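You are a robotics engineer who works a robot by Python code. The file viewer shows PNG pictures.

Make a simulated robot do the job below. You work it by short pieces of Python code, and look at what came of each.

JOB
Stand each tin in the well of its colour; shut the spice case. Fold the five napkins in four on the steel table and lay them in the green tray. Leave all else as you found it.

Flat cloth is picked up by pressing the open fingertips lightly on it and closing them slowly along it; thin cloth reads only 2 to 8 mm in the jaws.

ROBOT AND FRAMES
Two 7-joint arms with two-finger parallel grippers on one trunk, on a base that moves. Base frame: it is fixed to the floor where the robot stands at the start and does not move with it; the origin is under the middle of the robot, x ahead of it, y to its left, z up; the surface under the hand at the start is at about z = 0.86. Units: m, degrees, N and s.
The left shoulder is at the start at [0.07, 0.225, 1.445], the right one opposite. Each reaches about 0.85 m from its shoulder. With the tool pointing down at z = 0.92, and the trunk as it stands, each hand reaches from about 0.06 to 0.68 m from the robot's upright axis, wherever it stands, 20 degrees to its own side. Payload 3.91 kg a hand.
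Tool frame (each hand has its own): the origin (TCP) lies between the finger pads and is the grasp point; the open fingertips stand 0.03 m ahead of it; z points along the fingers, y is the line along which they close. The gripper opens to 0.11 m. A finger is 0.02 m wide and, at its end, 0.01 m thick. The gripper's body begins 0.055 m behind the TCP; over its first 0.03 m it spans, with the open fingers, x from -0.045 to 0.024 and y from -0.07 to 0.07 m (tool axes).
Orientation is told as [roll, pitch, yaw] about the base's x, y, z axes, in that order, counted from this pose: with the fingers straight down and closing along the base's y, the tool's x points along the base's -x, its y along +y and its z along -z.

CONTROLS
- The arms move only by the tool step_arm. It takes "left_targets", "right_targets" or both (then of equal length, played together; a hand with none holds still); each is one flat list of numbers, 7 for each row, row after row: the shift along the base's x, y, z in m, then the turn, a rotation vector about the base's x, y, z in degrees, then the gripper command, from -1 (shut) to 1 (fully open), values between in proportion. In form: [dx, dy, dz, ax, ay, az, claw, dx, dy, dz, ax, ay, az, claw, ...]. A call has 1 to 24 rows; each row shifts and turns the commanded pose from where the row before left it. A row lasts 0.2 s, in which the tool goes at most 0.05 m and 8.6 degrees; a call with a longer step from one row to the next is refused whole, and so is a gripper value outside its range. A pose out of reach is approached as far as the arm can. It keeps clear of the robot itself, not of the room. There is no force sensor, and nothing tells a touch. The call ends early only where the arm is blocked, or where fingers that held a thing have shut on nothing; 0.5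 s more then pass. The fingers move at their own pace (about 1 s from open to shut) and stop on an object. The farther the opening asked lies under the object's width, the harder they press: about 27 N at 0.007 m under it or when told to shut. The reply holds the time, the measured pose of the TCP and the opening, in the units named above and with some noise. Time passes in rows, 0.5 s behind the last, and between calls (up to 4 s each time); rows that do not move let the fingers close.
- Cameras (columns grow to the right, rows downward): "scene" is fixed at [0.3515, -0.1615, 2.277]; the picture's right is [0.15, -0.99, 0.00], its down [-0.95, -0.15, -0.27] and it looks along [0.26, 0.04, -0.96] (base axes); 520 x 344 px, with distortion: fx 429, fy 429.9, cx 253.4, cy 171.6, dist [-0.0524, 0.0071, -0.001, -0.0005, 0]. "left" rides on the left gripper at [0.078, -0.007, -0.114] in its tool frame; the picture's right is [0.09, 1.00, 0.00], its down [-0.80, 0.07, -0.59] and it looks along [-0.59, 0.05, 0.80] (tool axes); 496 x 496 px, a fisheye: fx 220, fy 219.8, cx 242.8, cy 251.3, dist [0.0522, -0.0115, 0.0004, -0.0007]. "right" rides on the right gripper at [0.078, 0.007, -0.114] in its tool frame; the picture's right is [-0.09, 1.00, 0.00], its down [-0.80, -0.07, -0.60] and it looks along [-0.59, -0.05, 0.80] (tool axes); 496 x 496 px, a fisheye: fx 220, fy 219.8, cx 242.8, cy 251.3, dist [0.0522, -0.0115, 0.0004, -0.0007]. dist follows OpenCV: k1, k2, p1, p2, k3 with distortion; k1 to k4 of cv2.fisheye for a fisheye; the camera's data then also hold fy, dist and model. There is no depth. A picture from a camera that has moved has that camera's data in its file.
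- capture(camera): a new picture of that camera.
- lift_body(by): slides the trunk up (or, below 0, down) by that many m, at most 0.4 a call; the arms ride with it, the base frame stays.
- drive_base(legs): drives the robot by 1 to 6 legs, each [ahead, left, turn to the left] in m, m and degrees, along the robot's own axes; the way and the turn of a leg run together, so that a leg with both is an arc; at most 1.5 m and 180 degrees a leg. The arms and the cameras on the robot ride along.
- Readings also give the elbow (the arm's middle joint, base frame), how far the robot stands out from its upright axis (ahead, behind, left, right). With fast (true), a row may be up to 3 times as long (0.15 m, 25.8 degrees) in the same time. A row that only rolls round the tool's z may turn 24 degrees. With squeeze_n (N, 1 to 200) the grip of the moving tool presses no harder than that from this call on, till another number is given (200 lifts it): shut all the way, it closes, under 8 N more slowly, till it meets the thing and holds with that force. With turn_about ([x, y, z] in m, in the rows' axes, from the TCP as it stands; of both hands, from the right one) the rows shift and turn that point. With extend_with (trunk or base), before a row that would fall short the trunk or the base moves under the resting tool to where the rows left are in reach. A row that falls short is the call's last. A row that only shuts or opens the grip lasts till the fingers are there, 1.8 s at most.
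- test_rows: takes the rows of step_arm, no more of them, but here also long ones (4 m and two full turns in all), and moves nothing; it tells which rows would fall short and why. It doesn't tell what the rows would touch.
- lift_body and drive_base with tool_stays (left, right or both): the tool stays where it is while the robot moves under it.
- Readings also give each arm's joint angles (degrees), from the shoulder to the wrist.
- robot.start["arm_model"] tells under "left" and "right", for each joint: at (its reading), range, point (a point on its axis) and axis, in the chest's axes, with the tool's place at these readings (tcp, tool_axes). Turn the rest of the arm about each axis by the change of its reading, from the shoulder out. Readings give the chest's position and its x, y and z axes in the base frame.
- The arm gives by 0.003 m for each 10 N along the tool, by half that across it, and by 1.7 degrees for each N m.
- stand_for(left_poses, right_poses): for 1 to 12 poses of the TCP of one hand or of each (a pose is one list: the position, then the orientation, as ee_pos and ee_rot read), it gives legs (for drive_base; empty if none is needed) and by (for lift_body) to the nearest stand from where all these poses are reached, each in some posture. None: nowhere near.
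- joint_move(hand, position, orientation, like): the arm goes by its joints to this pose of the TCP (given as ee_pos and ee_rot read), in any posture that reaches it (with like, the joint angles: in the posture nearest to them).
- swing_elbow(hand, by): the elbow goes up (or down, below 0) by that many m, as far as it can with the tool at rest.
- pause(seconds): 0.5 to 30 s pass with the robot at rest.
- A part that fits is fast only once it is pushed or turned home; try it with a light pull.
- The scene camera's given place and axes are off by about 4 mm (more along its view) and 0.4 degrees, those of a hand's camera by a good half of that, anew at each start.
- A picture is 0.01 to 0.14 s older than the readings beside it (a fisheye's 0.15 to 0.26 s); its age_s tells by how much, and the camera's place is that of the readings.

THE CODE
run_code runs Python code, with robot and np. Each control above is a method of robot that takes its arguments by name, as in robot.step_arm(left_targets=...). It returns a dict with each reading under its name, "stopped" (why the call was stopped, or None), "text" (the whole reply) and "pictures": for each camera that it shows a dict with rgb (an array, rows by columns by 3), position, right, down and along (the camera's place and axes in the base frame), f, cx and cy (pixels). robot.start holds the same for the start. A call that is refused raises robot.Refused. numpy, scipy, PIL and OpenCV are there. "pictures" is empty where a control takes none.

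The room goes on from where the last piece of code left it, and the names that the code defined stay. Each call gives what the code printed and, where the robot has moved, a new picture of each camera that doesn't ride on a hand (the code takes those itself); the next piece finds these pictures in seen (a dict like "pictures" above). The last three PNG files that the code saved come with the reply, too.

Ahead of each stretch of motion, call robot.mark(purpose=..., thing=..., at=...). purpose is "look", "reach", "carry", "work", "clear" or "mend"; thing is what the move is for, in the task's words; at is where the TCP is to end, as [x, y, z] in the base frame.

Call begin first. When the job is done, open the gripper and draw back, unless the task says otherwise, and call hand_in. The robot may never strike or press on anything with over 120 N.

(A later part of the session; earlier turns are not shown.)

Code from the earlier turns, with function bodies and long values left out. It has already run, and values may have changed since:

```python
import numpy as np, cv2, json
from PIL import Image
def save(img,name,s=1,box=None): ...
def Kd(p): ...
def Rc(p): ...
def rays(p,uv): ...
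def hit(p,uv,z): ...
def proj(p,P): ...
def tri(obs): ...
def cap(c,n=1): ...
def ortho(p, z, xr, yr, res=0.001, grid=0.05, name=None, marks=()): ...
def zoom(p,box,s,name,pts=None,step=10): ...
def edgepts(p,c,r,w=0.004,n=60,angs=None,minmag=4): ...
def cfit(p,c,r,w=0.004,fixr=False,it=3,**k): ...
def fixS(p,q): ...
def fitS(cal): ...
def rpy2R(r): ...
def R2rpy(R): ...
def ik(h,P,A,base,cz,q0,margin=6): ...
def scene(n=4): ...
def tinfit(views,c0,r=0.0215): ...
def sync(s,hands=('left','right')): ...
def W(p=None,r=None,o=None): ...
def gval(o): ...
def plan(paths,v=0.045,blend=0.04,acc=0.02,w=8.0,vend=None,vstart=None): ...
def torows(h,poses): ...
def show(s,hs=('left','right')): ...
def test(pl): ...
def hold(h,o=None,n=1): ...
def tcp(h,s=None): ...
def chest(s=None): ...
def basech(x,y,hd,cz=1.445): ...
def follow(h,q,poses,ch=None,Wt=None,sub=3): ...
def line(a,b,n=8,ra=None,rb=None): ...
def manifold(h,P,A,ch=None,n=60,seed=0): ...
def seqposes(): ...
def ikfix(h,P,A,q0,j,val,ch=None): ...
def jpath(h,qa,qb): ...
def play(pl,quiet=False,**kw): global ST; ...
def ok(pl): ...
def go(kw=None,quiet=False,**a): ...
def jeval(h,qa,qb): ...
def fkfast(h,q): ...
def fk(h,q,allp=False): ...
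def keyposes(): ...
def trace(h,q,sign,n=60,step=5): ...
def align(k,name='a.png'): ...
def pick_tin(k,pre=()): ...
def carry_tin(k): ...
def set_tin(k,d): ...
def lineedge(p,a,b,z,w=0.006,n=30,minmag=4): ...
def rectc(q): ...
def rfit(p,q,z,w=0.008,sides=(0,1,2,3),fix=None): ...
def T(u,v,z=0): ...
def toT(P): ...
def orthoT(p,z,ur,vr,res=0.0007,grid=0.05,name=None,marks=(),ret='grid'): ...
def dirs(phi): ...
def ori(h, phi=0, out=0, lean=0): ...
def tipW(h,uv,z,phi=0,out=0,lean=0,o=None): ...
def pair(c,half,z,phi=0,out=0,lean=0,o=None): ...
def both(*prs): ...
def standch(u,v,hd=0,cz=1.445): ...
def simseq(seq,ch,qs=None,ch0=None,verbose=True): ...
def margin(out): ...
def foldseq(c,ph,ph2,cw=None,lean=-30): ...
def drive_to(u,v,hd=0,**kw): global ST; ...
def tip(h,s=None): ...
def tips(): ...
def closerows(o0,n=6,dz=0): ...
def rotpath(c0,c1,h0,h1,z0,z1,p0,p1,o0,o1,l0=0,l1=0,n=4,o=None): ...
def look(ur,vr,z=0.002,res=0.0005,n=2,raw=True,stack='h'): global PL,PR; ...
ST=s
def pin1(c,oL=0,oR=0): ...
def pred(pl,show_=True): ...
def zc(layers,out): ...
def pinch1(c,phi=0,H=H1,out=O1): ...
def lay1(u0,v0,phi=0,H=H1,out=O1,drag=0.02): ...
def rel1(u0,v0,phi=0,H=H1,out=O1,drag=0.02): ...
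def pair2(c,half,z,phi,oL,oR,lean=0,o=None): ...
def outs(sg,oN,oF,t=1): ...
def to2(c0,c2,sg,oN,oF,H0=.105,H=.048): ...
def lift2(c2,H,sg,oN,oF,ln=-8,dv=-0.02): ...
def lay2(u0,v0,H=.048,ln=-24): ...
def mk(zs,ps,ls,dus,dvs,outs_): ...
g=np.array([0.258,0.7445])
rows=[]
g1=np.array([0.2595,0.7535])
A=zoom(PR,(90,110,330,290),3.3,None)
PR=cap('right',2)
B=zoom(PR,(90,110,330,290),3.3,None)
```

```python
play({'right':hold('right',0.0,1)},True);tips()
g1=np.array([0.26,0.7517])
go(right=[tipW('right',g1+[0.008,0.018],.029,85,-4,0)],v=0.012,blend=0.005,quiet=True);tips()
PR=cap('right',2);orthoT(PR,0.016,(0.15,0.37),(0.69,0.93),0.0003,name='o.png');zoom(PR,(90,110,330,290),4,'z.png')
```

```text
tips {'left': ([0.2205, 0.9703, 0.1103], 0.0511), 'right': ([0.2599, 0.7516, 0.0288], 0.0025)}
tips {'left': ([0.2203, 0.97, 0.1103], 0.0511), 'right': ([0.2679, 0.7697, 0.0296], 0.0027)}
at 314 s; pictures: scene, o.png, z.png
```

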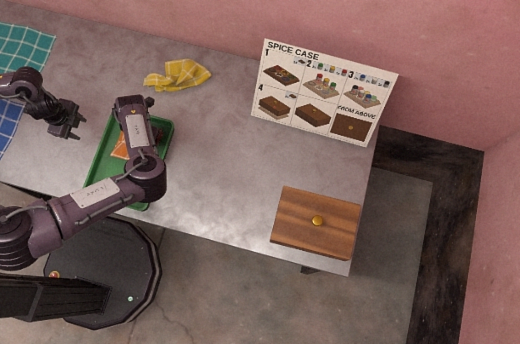

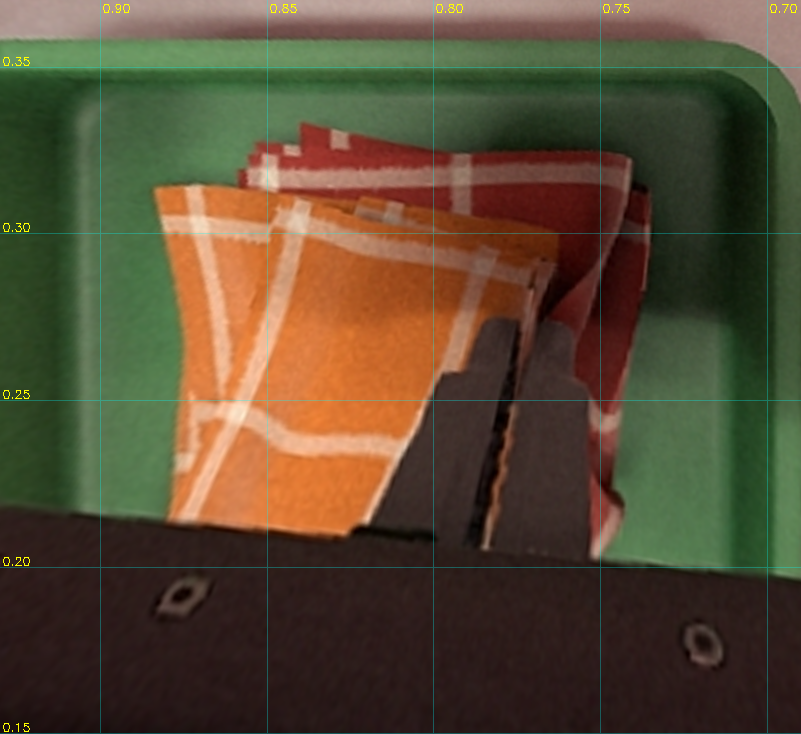

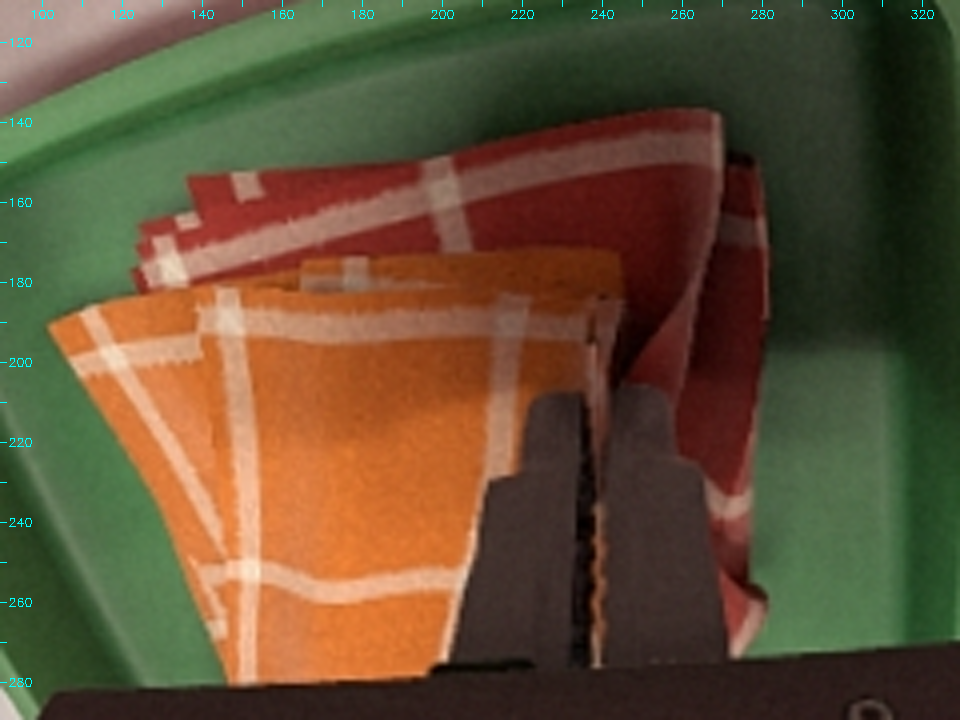

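```python
go(right=[tipW('right',g1+[0.009,0.022],.040,86,-4,0),tipW('right',g1+[0.012,0.042],.038,93,-4,0)],v=0.012,blend=0.005,quiet=True);tips()
PR=cap('right',2);orthoT(PR,0.016,(0.15,0.37),(0.69,0.93),0.0003,name='o.png');zoom(PR,(90,110,330,290),4,'z.png')
```

```text
tips {'left': ([0.2207, 0.9706, 0.1102], 0.0511), 'right': ([0.2717, 0.7942, 0.038], 0.0027)}
at 316 s; pictures: scene, o.png, z.png
```

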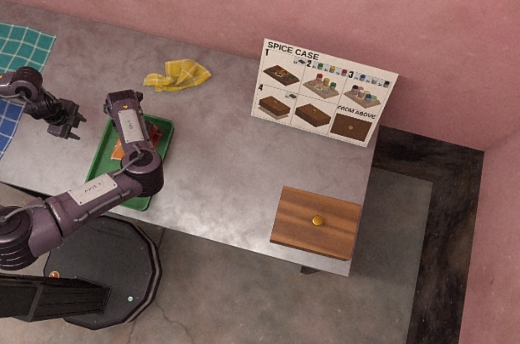

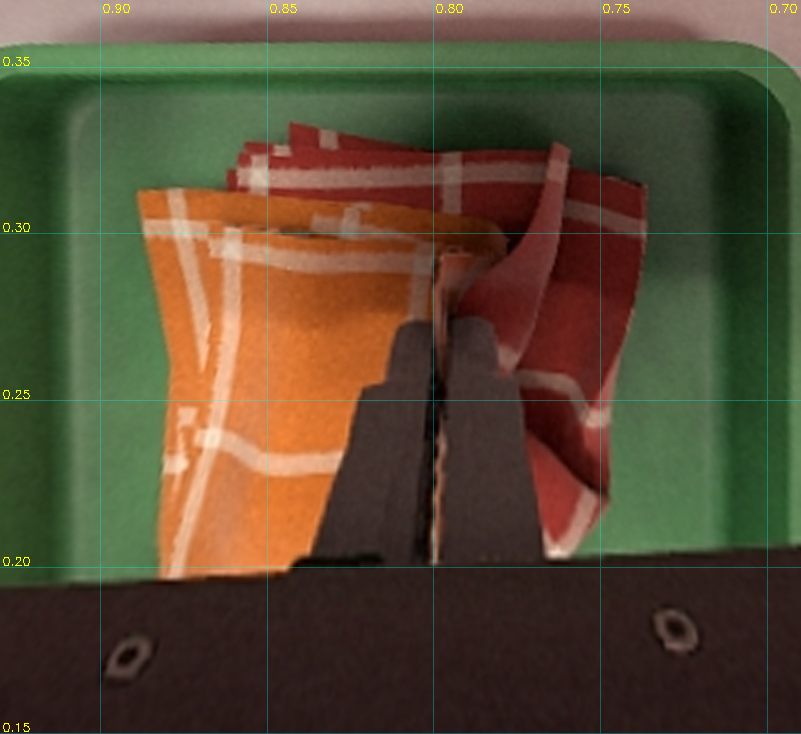

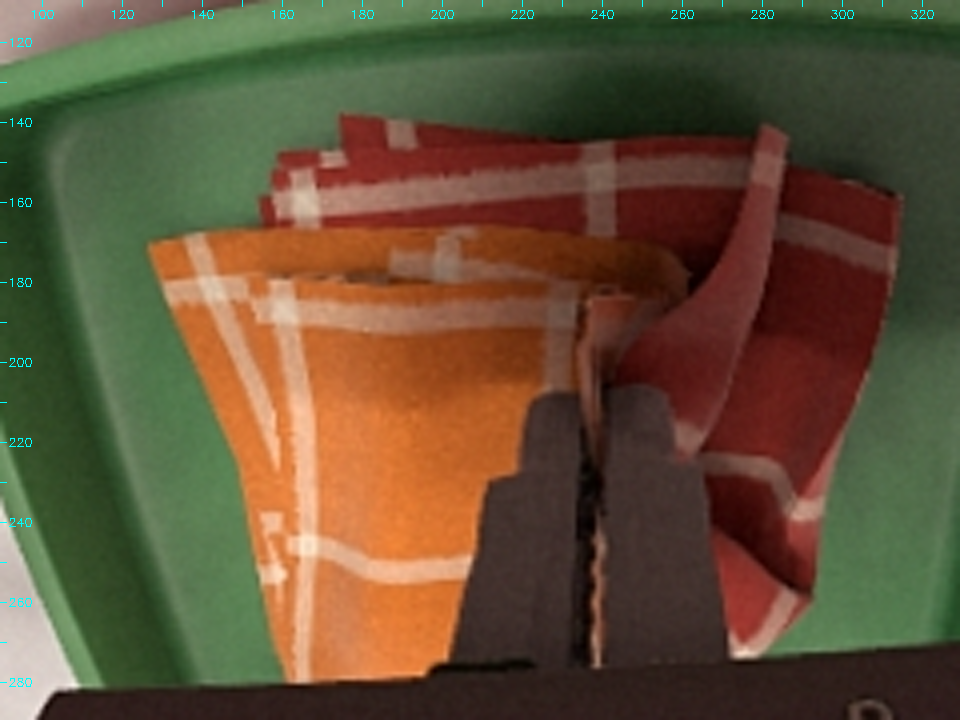

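```python
go(right=[tipW('right',(0.270,0.772),.021,88,-4,0)],v=0.012,blend=0.005,quiet=True)
w=tipW('right',(0.270,0.7645),.022,88,-4,0,0.018)
play({'right':[(np.array(w['p']),w['r'],0.018)]*2},True);tips()
PR=cap('right',2);orthoT(PR,0.016,(0.15,0.37),(0.69,0.93),0.0003,name='o.png');zoom(PR,(90,110,330,290),4,'z.png')
```

```text
tips {'left': ([0.2206, 0.9705, 0.1103], 0.0511), 'right': ([0.2699, 0.7649, 0.0222], 0.0176)}
at 318 s; pictures: scene, o.png, z.png
```

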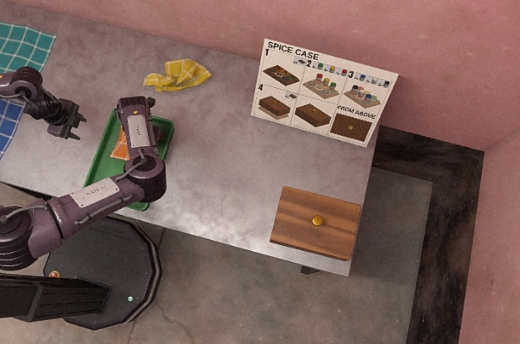

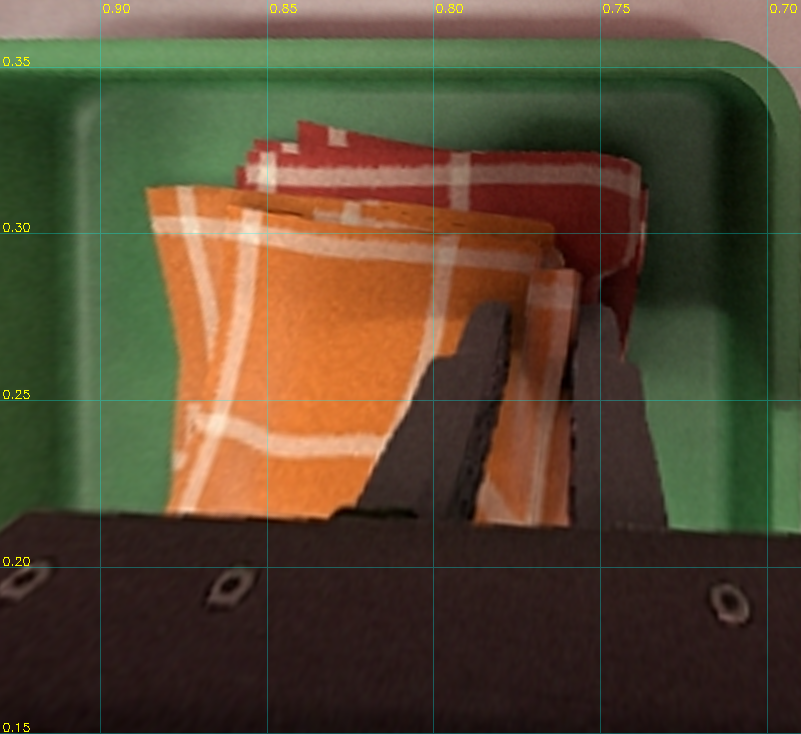

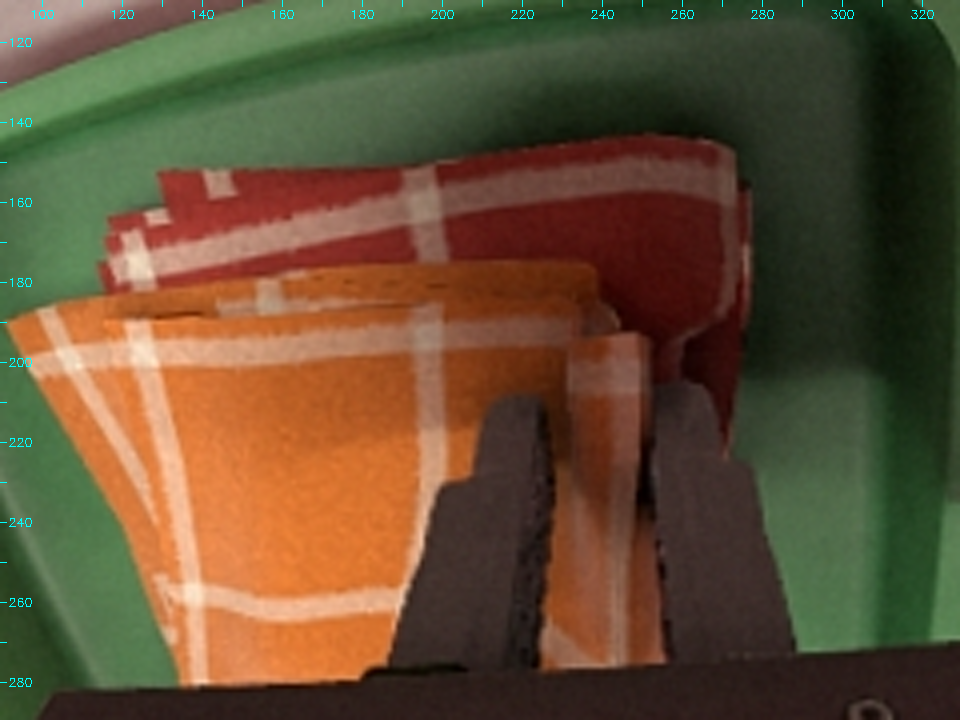

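```python
go(right=[tipW('right',(0.270,0.7535),.023,88,-4,0,0.04),tipW('right',(0.272,0.755),.048,88,-4,0,0.04)],v=0.012,blend=0.004,quiet=True);tips()
PRa=PR
look((0.15,0.37),(0.69,0.93),z=0.016,res=0.0003,raw=False);zoom(PR,(90,110,330,290),4,'z.png')
```

```text
tips {'left': ([0.2205, 0.9703, 0.1103], 0.0511), 'right': ([0.2716, 0.7547, 0.0479], 0.0398)}
at 319 s; pictures: scene, o.png, z.png
```

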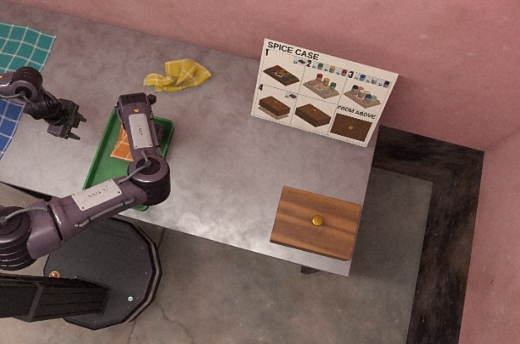

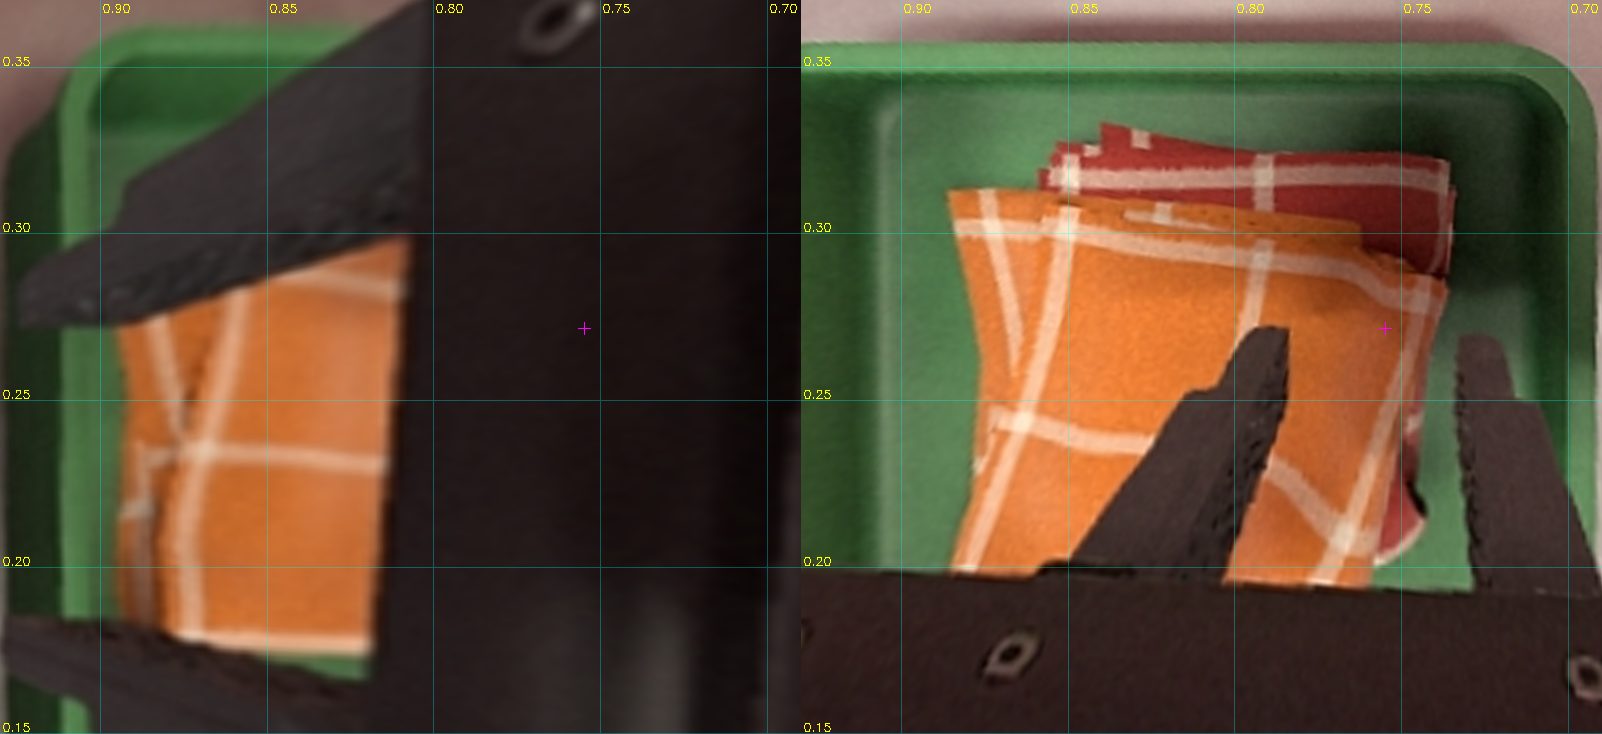

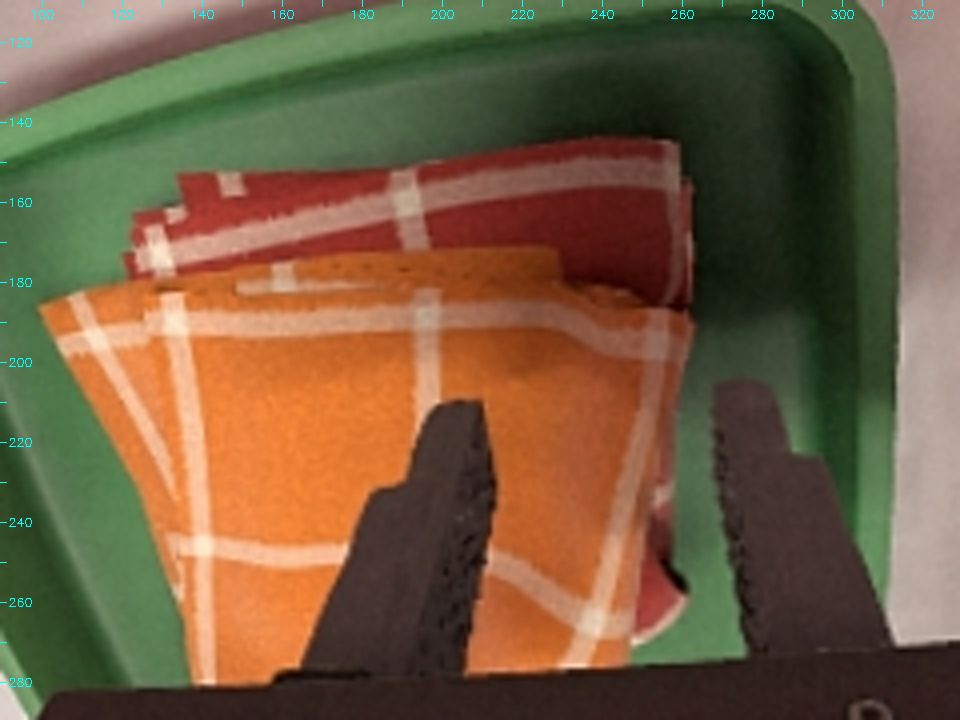

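```python
g=np.array([0.277,0.749])
go(right=[tipW('right',g,.028,84,-4,0,0.034)],v=0.012,blend=0.005,quiet=True)
rows=[]
for t,o in zip((.33,.67,1,1),(0.027,0.02,0.014,0.0)):
    w=tipW('right',g+np.array([0.001,0.007])*t,.028,84,-4,0,o);rows.append((np.array(w['p']),w['r'],o))
play({'right':rows},True,squeeze_n=20);tips()
PR=cap('right',2);orthoT(PR,0.018,(0.15,0.37),(0.69,0.93),0.0003,name='o.png');zoom(PR,(150,130,330,290),5,'z.png')
```

```text
tips {'left': ([0.2205, 0.9703, 0.1103], 0.0511), 'right': ([0.2784, 0.7563, 0.0276], 0.0029)}
at 321 s; pictures: scene, o.png, z.png
```

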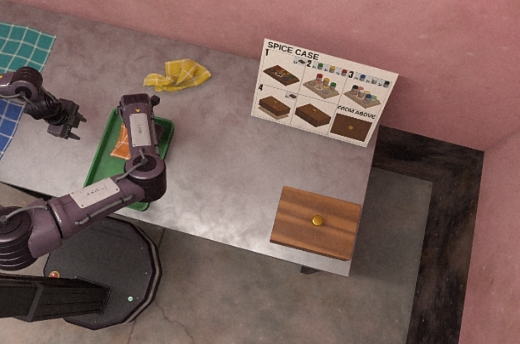

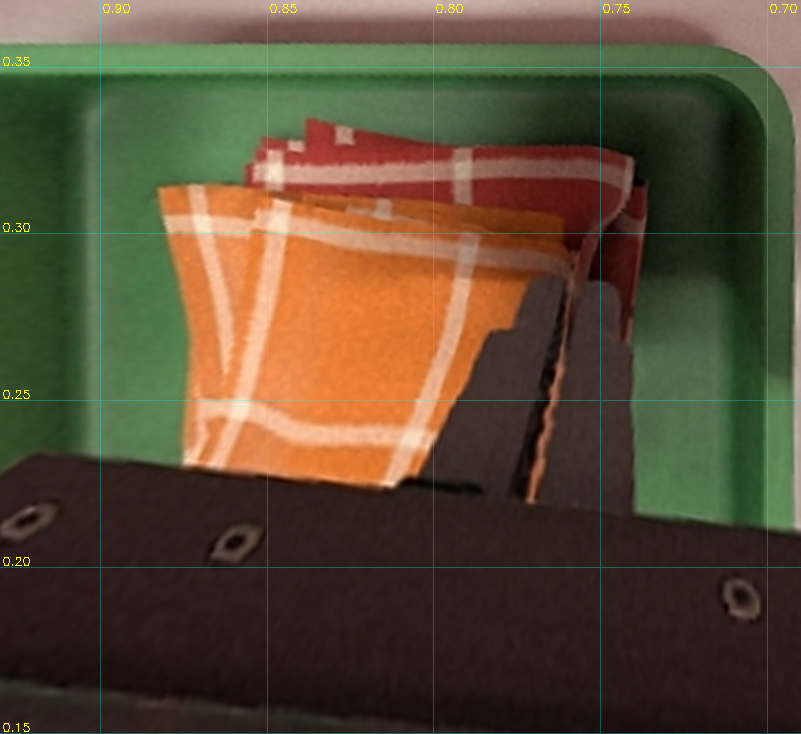

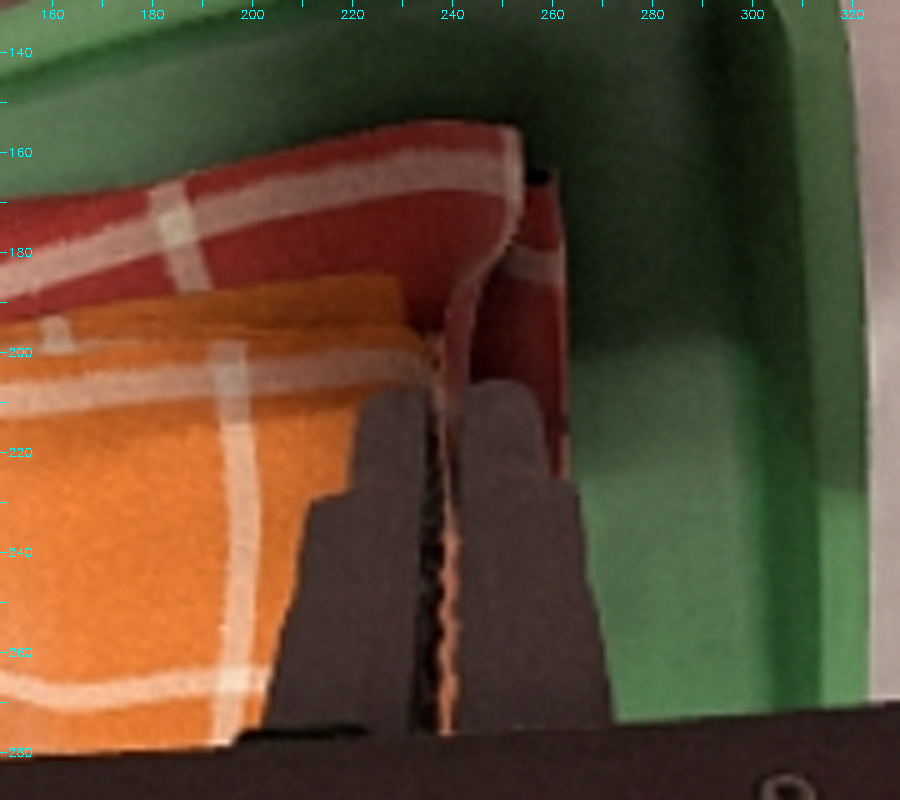

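```python
g1=np.array([0.276,0.7565])
play({'right':hold('right',0.012,1)},True)
go(right=[tipW('right',g1,.0365,84,-4,0)],v=0.01,quiet=True)
PR=cap('right',2);A=zoom(PR,(180,150,310,290),6,None)
play({'right':hold('right',0.0,1)},True);tips()
PR=cap('right',2);B=zoom(PR,(180,150,310,290),6,None)
Image.fromarray(np.hstack([A,B])).save('z.png')
```

```text
tips {'left': ([0.2205, 0.9704, 0.1103], 0.0511), 'right': ([0.2762, 0.7572, 0.036], 0.002)}
at 324 s; pictures: scene, z.png
```

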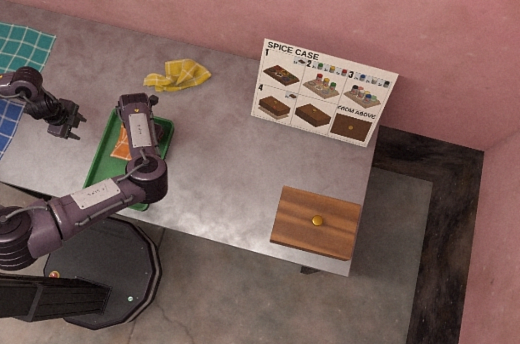

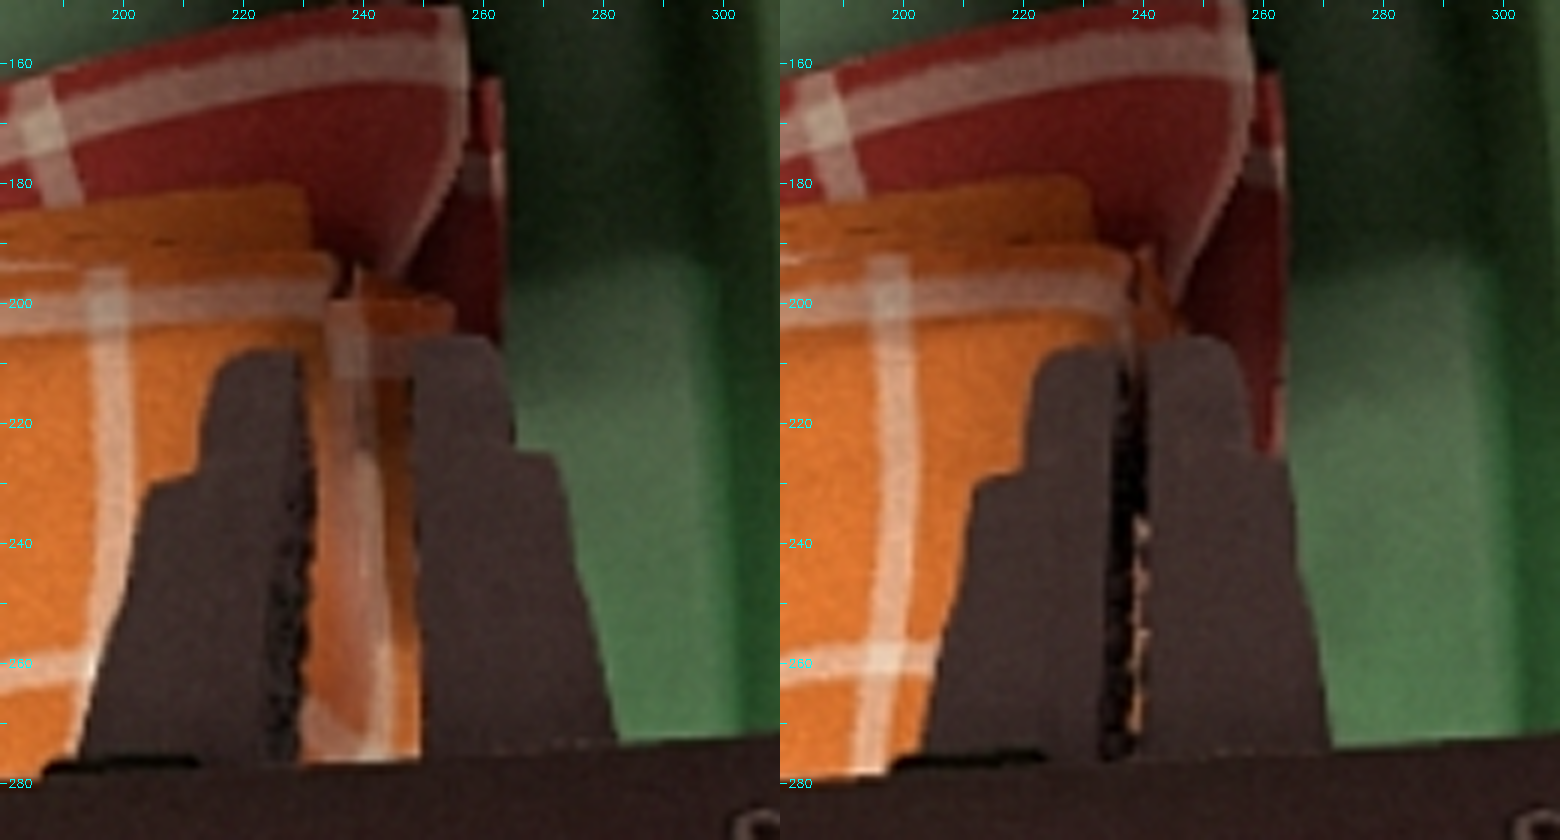

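```python
go(right=[tipW('right',g1+[0.004,0.02],.036,89,-4,0),tipW('right',g1+[0.007,0.045],.030,95,-4,0)],v=0.012,blend=0.005,quiet=True);tips()
PR=cap('right',2);orthoT(PR,0.016,(0.15,0.37),(0.69,0.93),0.0003,name='o.png');zoom(PR,(90,110,330,290),4,'z.png')
```

```text
tips {'left': ([0.2206, 0.9706, 0.1102], 0.0511), 'right': ([0.283, 0.8022, 0.0301], 0.002)}
at 325 s; pictures: scene, o.png, z.png
```

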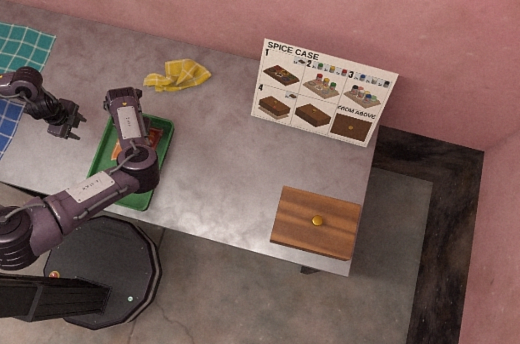

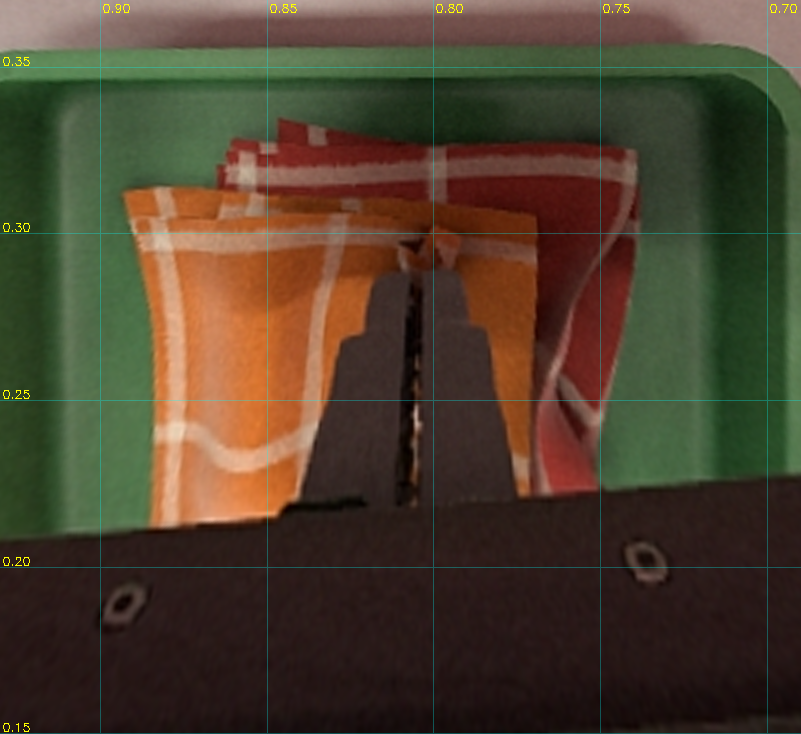

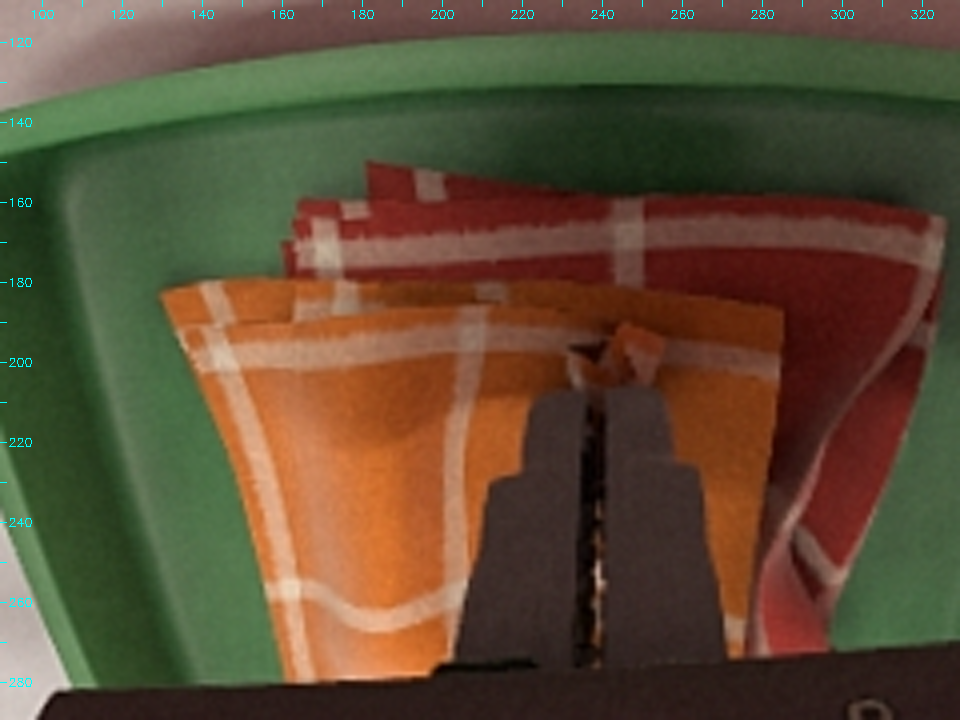

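```python
go(right=[tipW('right',(0.282,0.789),.023,91,-4,0)],v=0.012,blend=0.005,quiet=True)
w=tipW('right',(0.282,0.786),.024,91,-4,0,0.016)
play({'right':[(np.array(w['p']),w['r'],0.016)]},True)
go(right=[tipW('right',(0.275,0.786),.031,91,-4,0,0.016),tipW('right',(0.243,0.786),.030,90,-4,0,0.016)],v=0.012,blend=0.005,quiet=True);tips()
PR=cap('right',2);orthoT(PR,0.016,(0.15,0.37),(0.69,0.93),0.0003,name='o.png');zoom(PR,(90,110,330,290),4,'z.png')
```

```text
tips {'left': ([0.2204, 0.9702, 0.1104], 0.0511), 'right': ([0.2428, 0.7865, 0.0304], 0.016)}
at 329 s; pictures: scene, o.png, z.png
```

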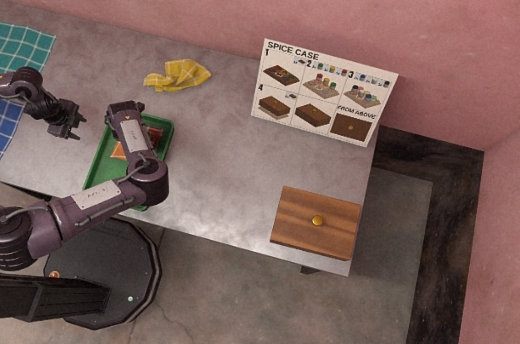

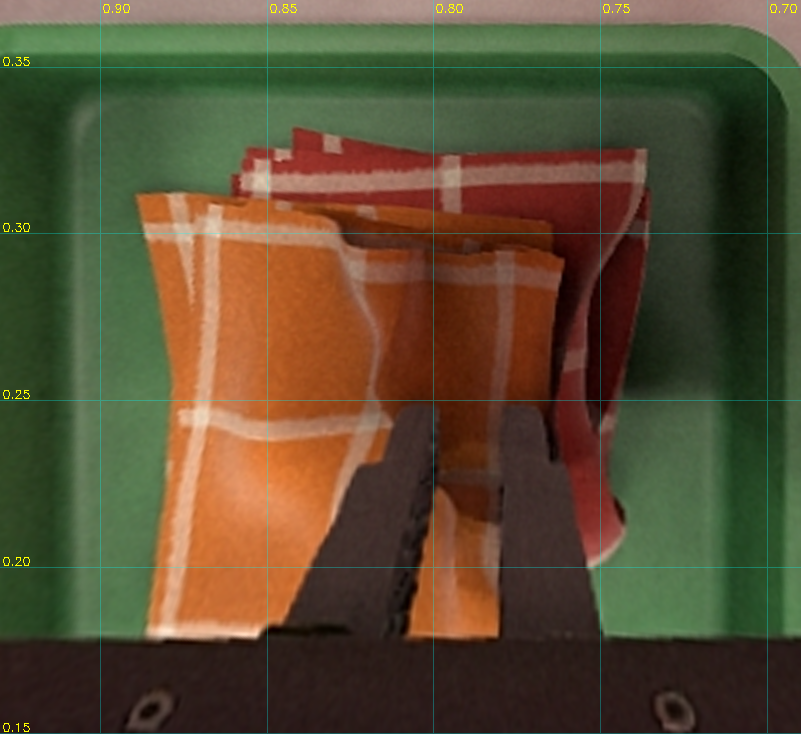

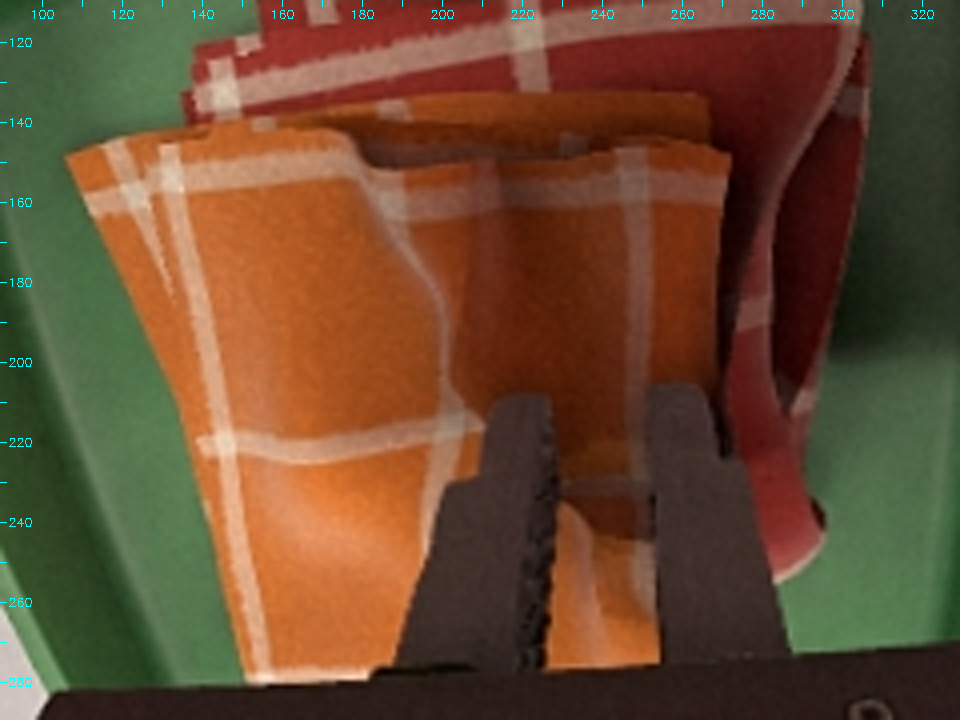

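```python
go(right=[tipW('right',(0.243,0.785),.047,90,-4,0,0.016),tipW('right',(0.245,0.755),.044,90,-4,0,0.0),tipW('right',(0.245,0.751),.031,90,-4,0),tipW('right',(0.245,0.734),.015,90,-4,0),tipW('right',(0.245,0.730),.03,90,-4,0),tipW('right',(0.25,0.76),.085,75,-2,0,0.03)],v=0.016,blend=0.004,quiet=True);tips()
PR=cap('right',2);orthoT(PR,0.018,(0.15,0.37),(0.69,0.93),0.0003,name='o.png');zoom(PR,(110,130,310,290),4.5,'z.png')
```

```text
tips {'left': ([0.2206, 0.9704, 0.1103], 0.0511), 'right': ([0.2501, 0.7602, 0.0848], 0.0302)}
at 331 s; pictures: scene, o.png, z.png
```

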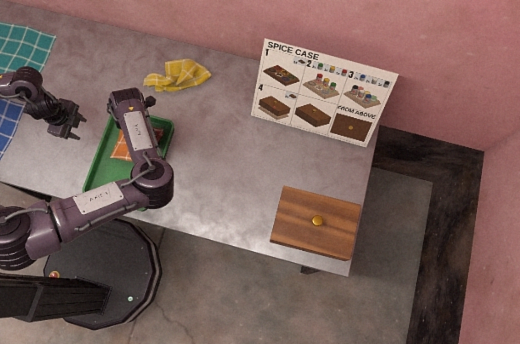

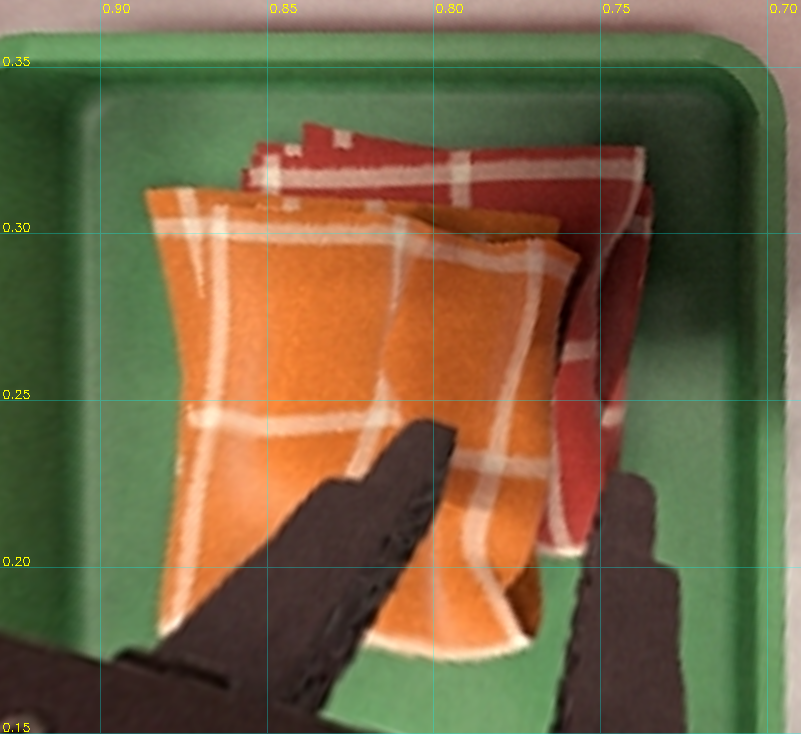

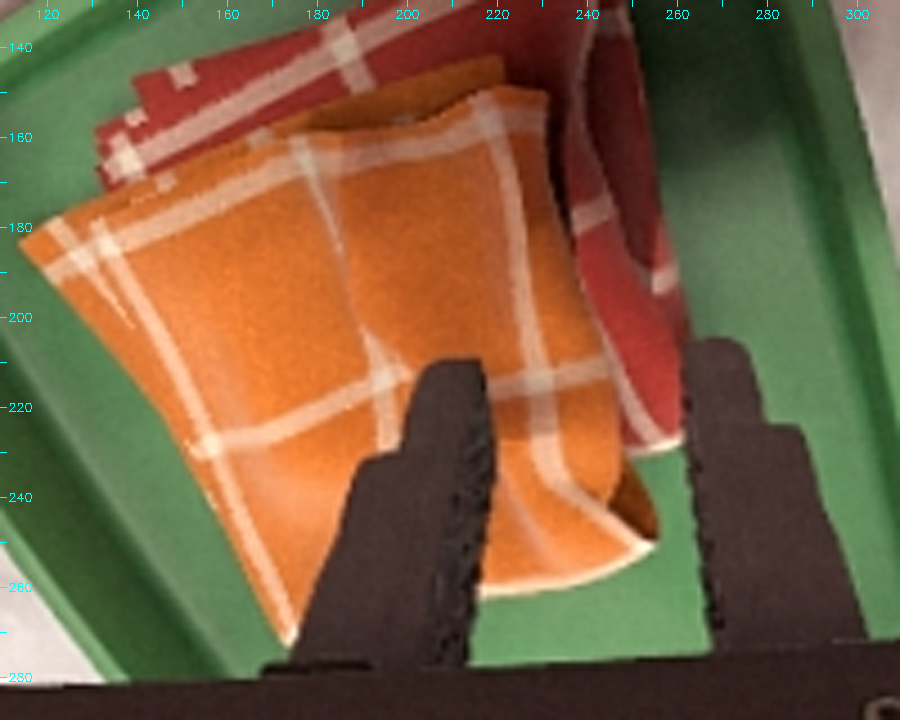

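```python
print(ST['left_joint angles'],ST['right_joint angles'],toT(np.array(ST['robot x, y, heading'][:2])),chest())
print([ (j['range']) for j in robot.start['arm_model']['left']['joints']] if 'joints' in robot.start['arm_model']['left'] else robot.start['arm_model']['left'].keys())
S=scene(6);orthoT(S,0.001,(0.0,0.68),(0.9,1.56),0.0008,name='s.png')
```

```text
[59.9, 11.4, -84.4, 79.2, -75.2, -31.0, 60.1] [62.0, 46.0, -88.1, 85.7, -68.2, -19.5, -39.3] [-0.2265  1.0049] (array([0.3258, 0.5419, 1.4433]), array([[ 0.9944,  0.1058,  0.0043],
       [-0.1058,  0.9944, -0.0016],
       [-0.0044,  0.0011,  1.    ]]))
dict_keys(['at', 'range', 'point', 'axis', 'slides', 'tcp', 'tool_axes'])
at 331 s; pictures: s.png
```

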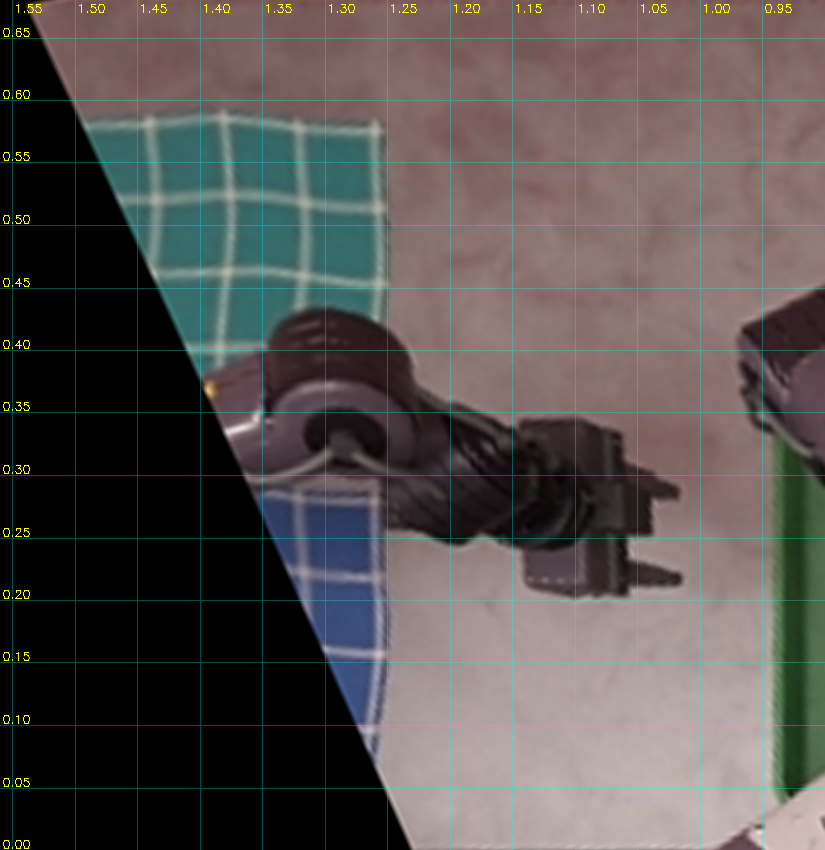

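```python
print(robot.start['arm_model']['left']['range'],robot.start['arm_model']['right']['range'])
cb=(0.155,1.388)
seq=[pair((0.23,1.08),0.111,.11,0,0,0),pair((0.2,1.3),0.111,.08,0,0,0),pair(cb,0.111,.04,0,0,0),pair(cb,0.111,0.0,0,0,0),pair((0.17,1.37),0.111,0.135,0,0,0),pair((0.31,1.085),0.111,0.135,0,0,0)]
o=simseq(seq,chest());print(margin(o).round(0))
pl=plan(both(*seq),v=0.045);print(ok(pl))
```

```text
[[-66.0, 170.0], [-23.0, 147.0], [-147.0, 147.0], [2.0, 144.0], [-84.0, 84.0], [-115.0, 115.0], [-172.0, 172.0]] [[-66.0, 170.0], [-23.0, 147.0], [-147.0, 147.0], [2.0, 144.0], [-84.0, 84.0], [-115.0, 115.0], [-172.0, 172.0]]
[[ 60.  40. -82.  89. -77. -22.  44.  58.  15. -77.  75. -84. -31.  55.]
 [ 55.  66. -83.  84. -63. -11.  14.  59. -33. -84.  17. -70. -28.  44.]
 [ 49.  71. -86.  76. -52.  -4.   3.  41. -47. -41.   3.  -2. -63. -30.]
 [ 46.  66. -88.  68. -48.  -2.   1.  45. -53. -36. -13.   2. -52. -34.]
 [ 57.  78. -81.  89. -67.  -6.   8.  28. -35. -47.  45.   1. -89. -35.]
 [ 67.  32. -81.  69. -79. -17.  34.  24. -10. -18.  73. -11. -99. -58.]]
[ 50.  48.  51.   5.  62. 124. -35. -33.  65.  -0.  66. 110.]
TEST: right hand would fall short: row 12, 13, 14, 15, 16, 17, 18, 19 (row 12: the arm would meet the robot's body; short by 0.032 m and 0.0 degrees; another posture of the arm reaches the last pose; with extend_with the robot looks for a place from which the rows are in reach)
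False
at 331 s; pictures: scene
```

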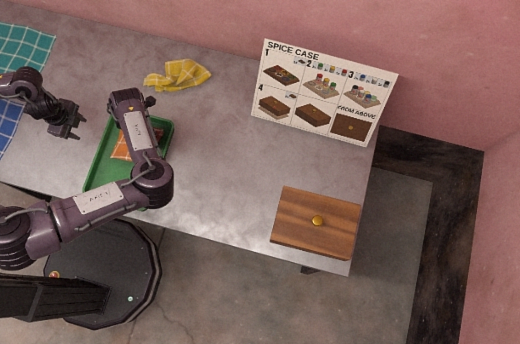

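```python
def rel(u,v,su,sv): return (u-su-0.2265,v-sv+1.0049)
for su,sv in((-0.225,1.31),(-0.28,1.31),(-0.28,1.35),(-0.30,1.33)):
    r=lambda u,v:rel(u,v,su,sv)
    seq=[pair(r(0.17,1.388),0.111,.06,0,0,0),pair(r(*cb),0.111,0.0,0,0,0),pair(r(0.16,1.388),0.111,0.07,0,0,0),pair(r(0.19,1.388),0.111,0.135,0,0,0),pair((0.31,1.085),0.111,0.135,0,0,0)]
    print(su,sv);o=simseq(seq,chest());print(margin(o).round(0))
```

```text
-0.225 1.31
[[ 53.  45. -87.  96. -68. -27.  44.  49.  18. -80.  82. -79. -37.  57.]
 [ 48.  42. -90.  89. -58. -29.  38.  45.  17. -84.  75. -67. -39.  48.]
 [ 53.  46. -86.  99. -70. -28.  47.  49.  19. -79.  85. -82. -38.  60.]
 [ 60.  46. -82. 101. -80. -22.  51.  55.  18. -74.  87. -92. -33.  65.]
 [ 67.  32. -82.  69. -79. -16.  34.  64.   6. -74.  52. -84. -28.  41.]]
[ 50.  49.  39.   4.  60. 117.  24.  32.  53.  -8.  66. 103.]
-0.28 1.31
[[ 57.  39. -86.  83. -69. -23.  39.  53.  14. -78.  69. -77. -34.  48.]
 [ 52.  36. -89.  77. -60. -24.  34.  48.  12. -82.  63. -67. -34.  40.]
 [ 57.  41. -85.  87. -70. -24.  41.  52.  15. -77.  73. -79. -35.  51.]
 [ 64.  40. -81.  88. -80. -20.  45.  59.  14. -73.  73. -89. -32.  55.]
 [ 68.  32. -82.  69. -79. -16.  35.  64.   6. -73.  52. -84. -28.  41.]]
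[ 50.  49.  52.   4.  61. 123.  24.  32.  67.  -5.  68. 113.]
-0.28 1.35
[[ 57.  33. -86.  82. -70. -24.  43.  52.  21. -78.  74. -77. -33.  46.]
 [ 52.  31. -89.  75. -61. -25.  37.  48.  19. -82.  68. -66. -33.  39.]
 [ 57.  35. -85.  86. -72. -25.  45.  52.  22. -77.  78. -79. -34.  49.]
 [ 64.  34. -82.  87. -81. -21.  49.  58.  21. -73.  79. -88. -30.  53.]
 [ 67.  32. -82.  69. -79. -16.  34.  65.   6. -74.  52. -83. -27.  41.]]
[ 49.  49.  53.   3.  61. 119.  24.  32.  61.  -4.  68. 115.]
-0.3 1.33
[[ 58.  34. -86.  78. -70. -22.  39.  54.  15. -78.  67. -76. -32.  44.]
 [ 53.  31. -89.  71. -61. -23.  34.  49.  13. -81.  60. -66. -32.  37.]
 [ 58.  36. -85.  82. -71. -23.  41.  53.  17. -76.  71. -78. -33.  46.]
 [ 65.  35. -82.  82. -80. -19.  44.  60.  15. -73.  71. -88. -30.  50.]
 [ 68.  32. -82.  69. -79. -16.  35.  64.   6. -74.  52. -84. -28.  41.]]
[ 49.  49.  58.   4.  61. 124.  24.  32.  69.  -4.  69. 118.]
at 331 s; pictures: none, as the robot has not moved
```

```python
su,sv=-0.28,1.33
r=lambda u,v:rel(u,v,su,sv)
robot.mark(purpose='reach',thing='blue napkin',at=[float(x) for x in T(0.155,1.499,0.03)])
tgt=pair(r(0.158,1.388),0.111,.055,0,0,0,0.052)
pl=plan(dict(left=[tipW('left',(0.215,1.09),.09,0,2,-2,0.052),tgt['left']],right=[tipW('right',(0.23,0.87),.085,32,0,0,0.045),tgt['right']]),v=0.045,blend=0.04)
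print(ok(pl),pred(pl));play(pl,True)
drive_to(su,sv,0);tips();print(ST['left_joint angles'],ST['right_joint angles'])
look((0.0,0.32),(1.22,1.56),z=0.001,res=0.00045)
```

```text
pred left min [ 56.  12. -86.  79. -75. -30.  42.] max [ 60.  37. -84.  86. -69. -25.  59.]
  pred right min [ 52.  18. -88.  74. -77. -34. -36.] max [ 62.  44. -79.  84. -69. -19.  48.]
True 7.437426871566544
base [-0.278  1.326] -0.39999999999999947 None t 338.0
tips {'left': ([0.1592, 1.497, 0.0549], 0.0511), 'right': ([0.1587, 1.2744, 0.055], 0.0522)}
[56.7, 37.5, -87.6, 86.4, -68.9, -25.0, 43.5] [53.0, 18.9, -81.3, 75.7, -75.7, -32.4, 50.2]
at 338 s; pictures: scene, o.png, h.png
```

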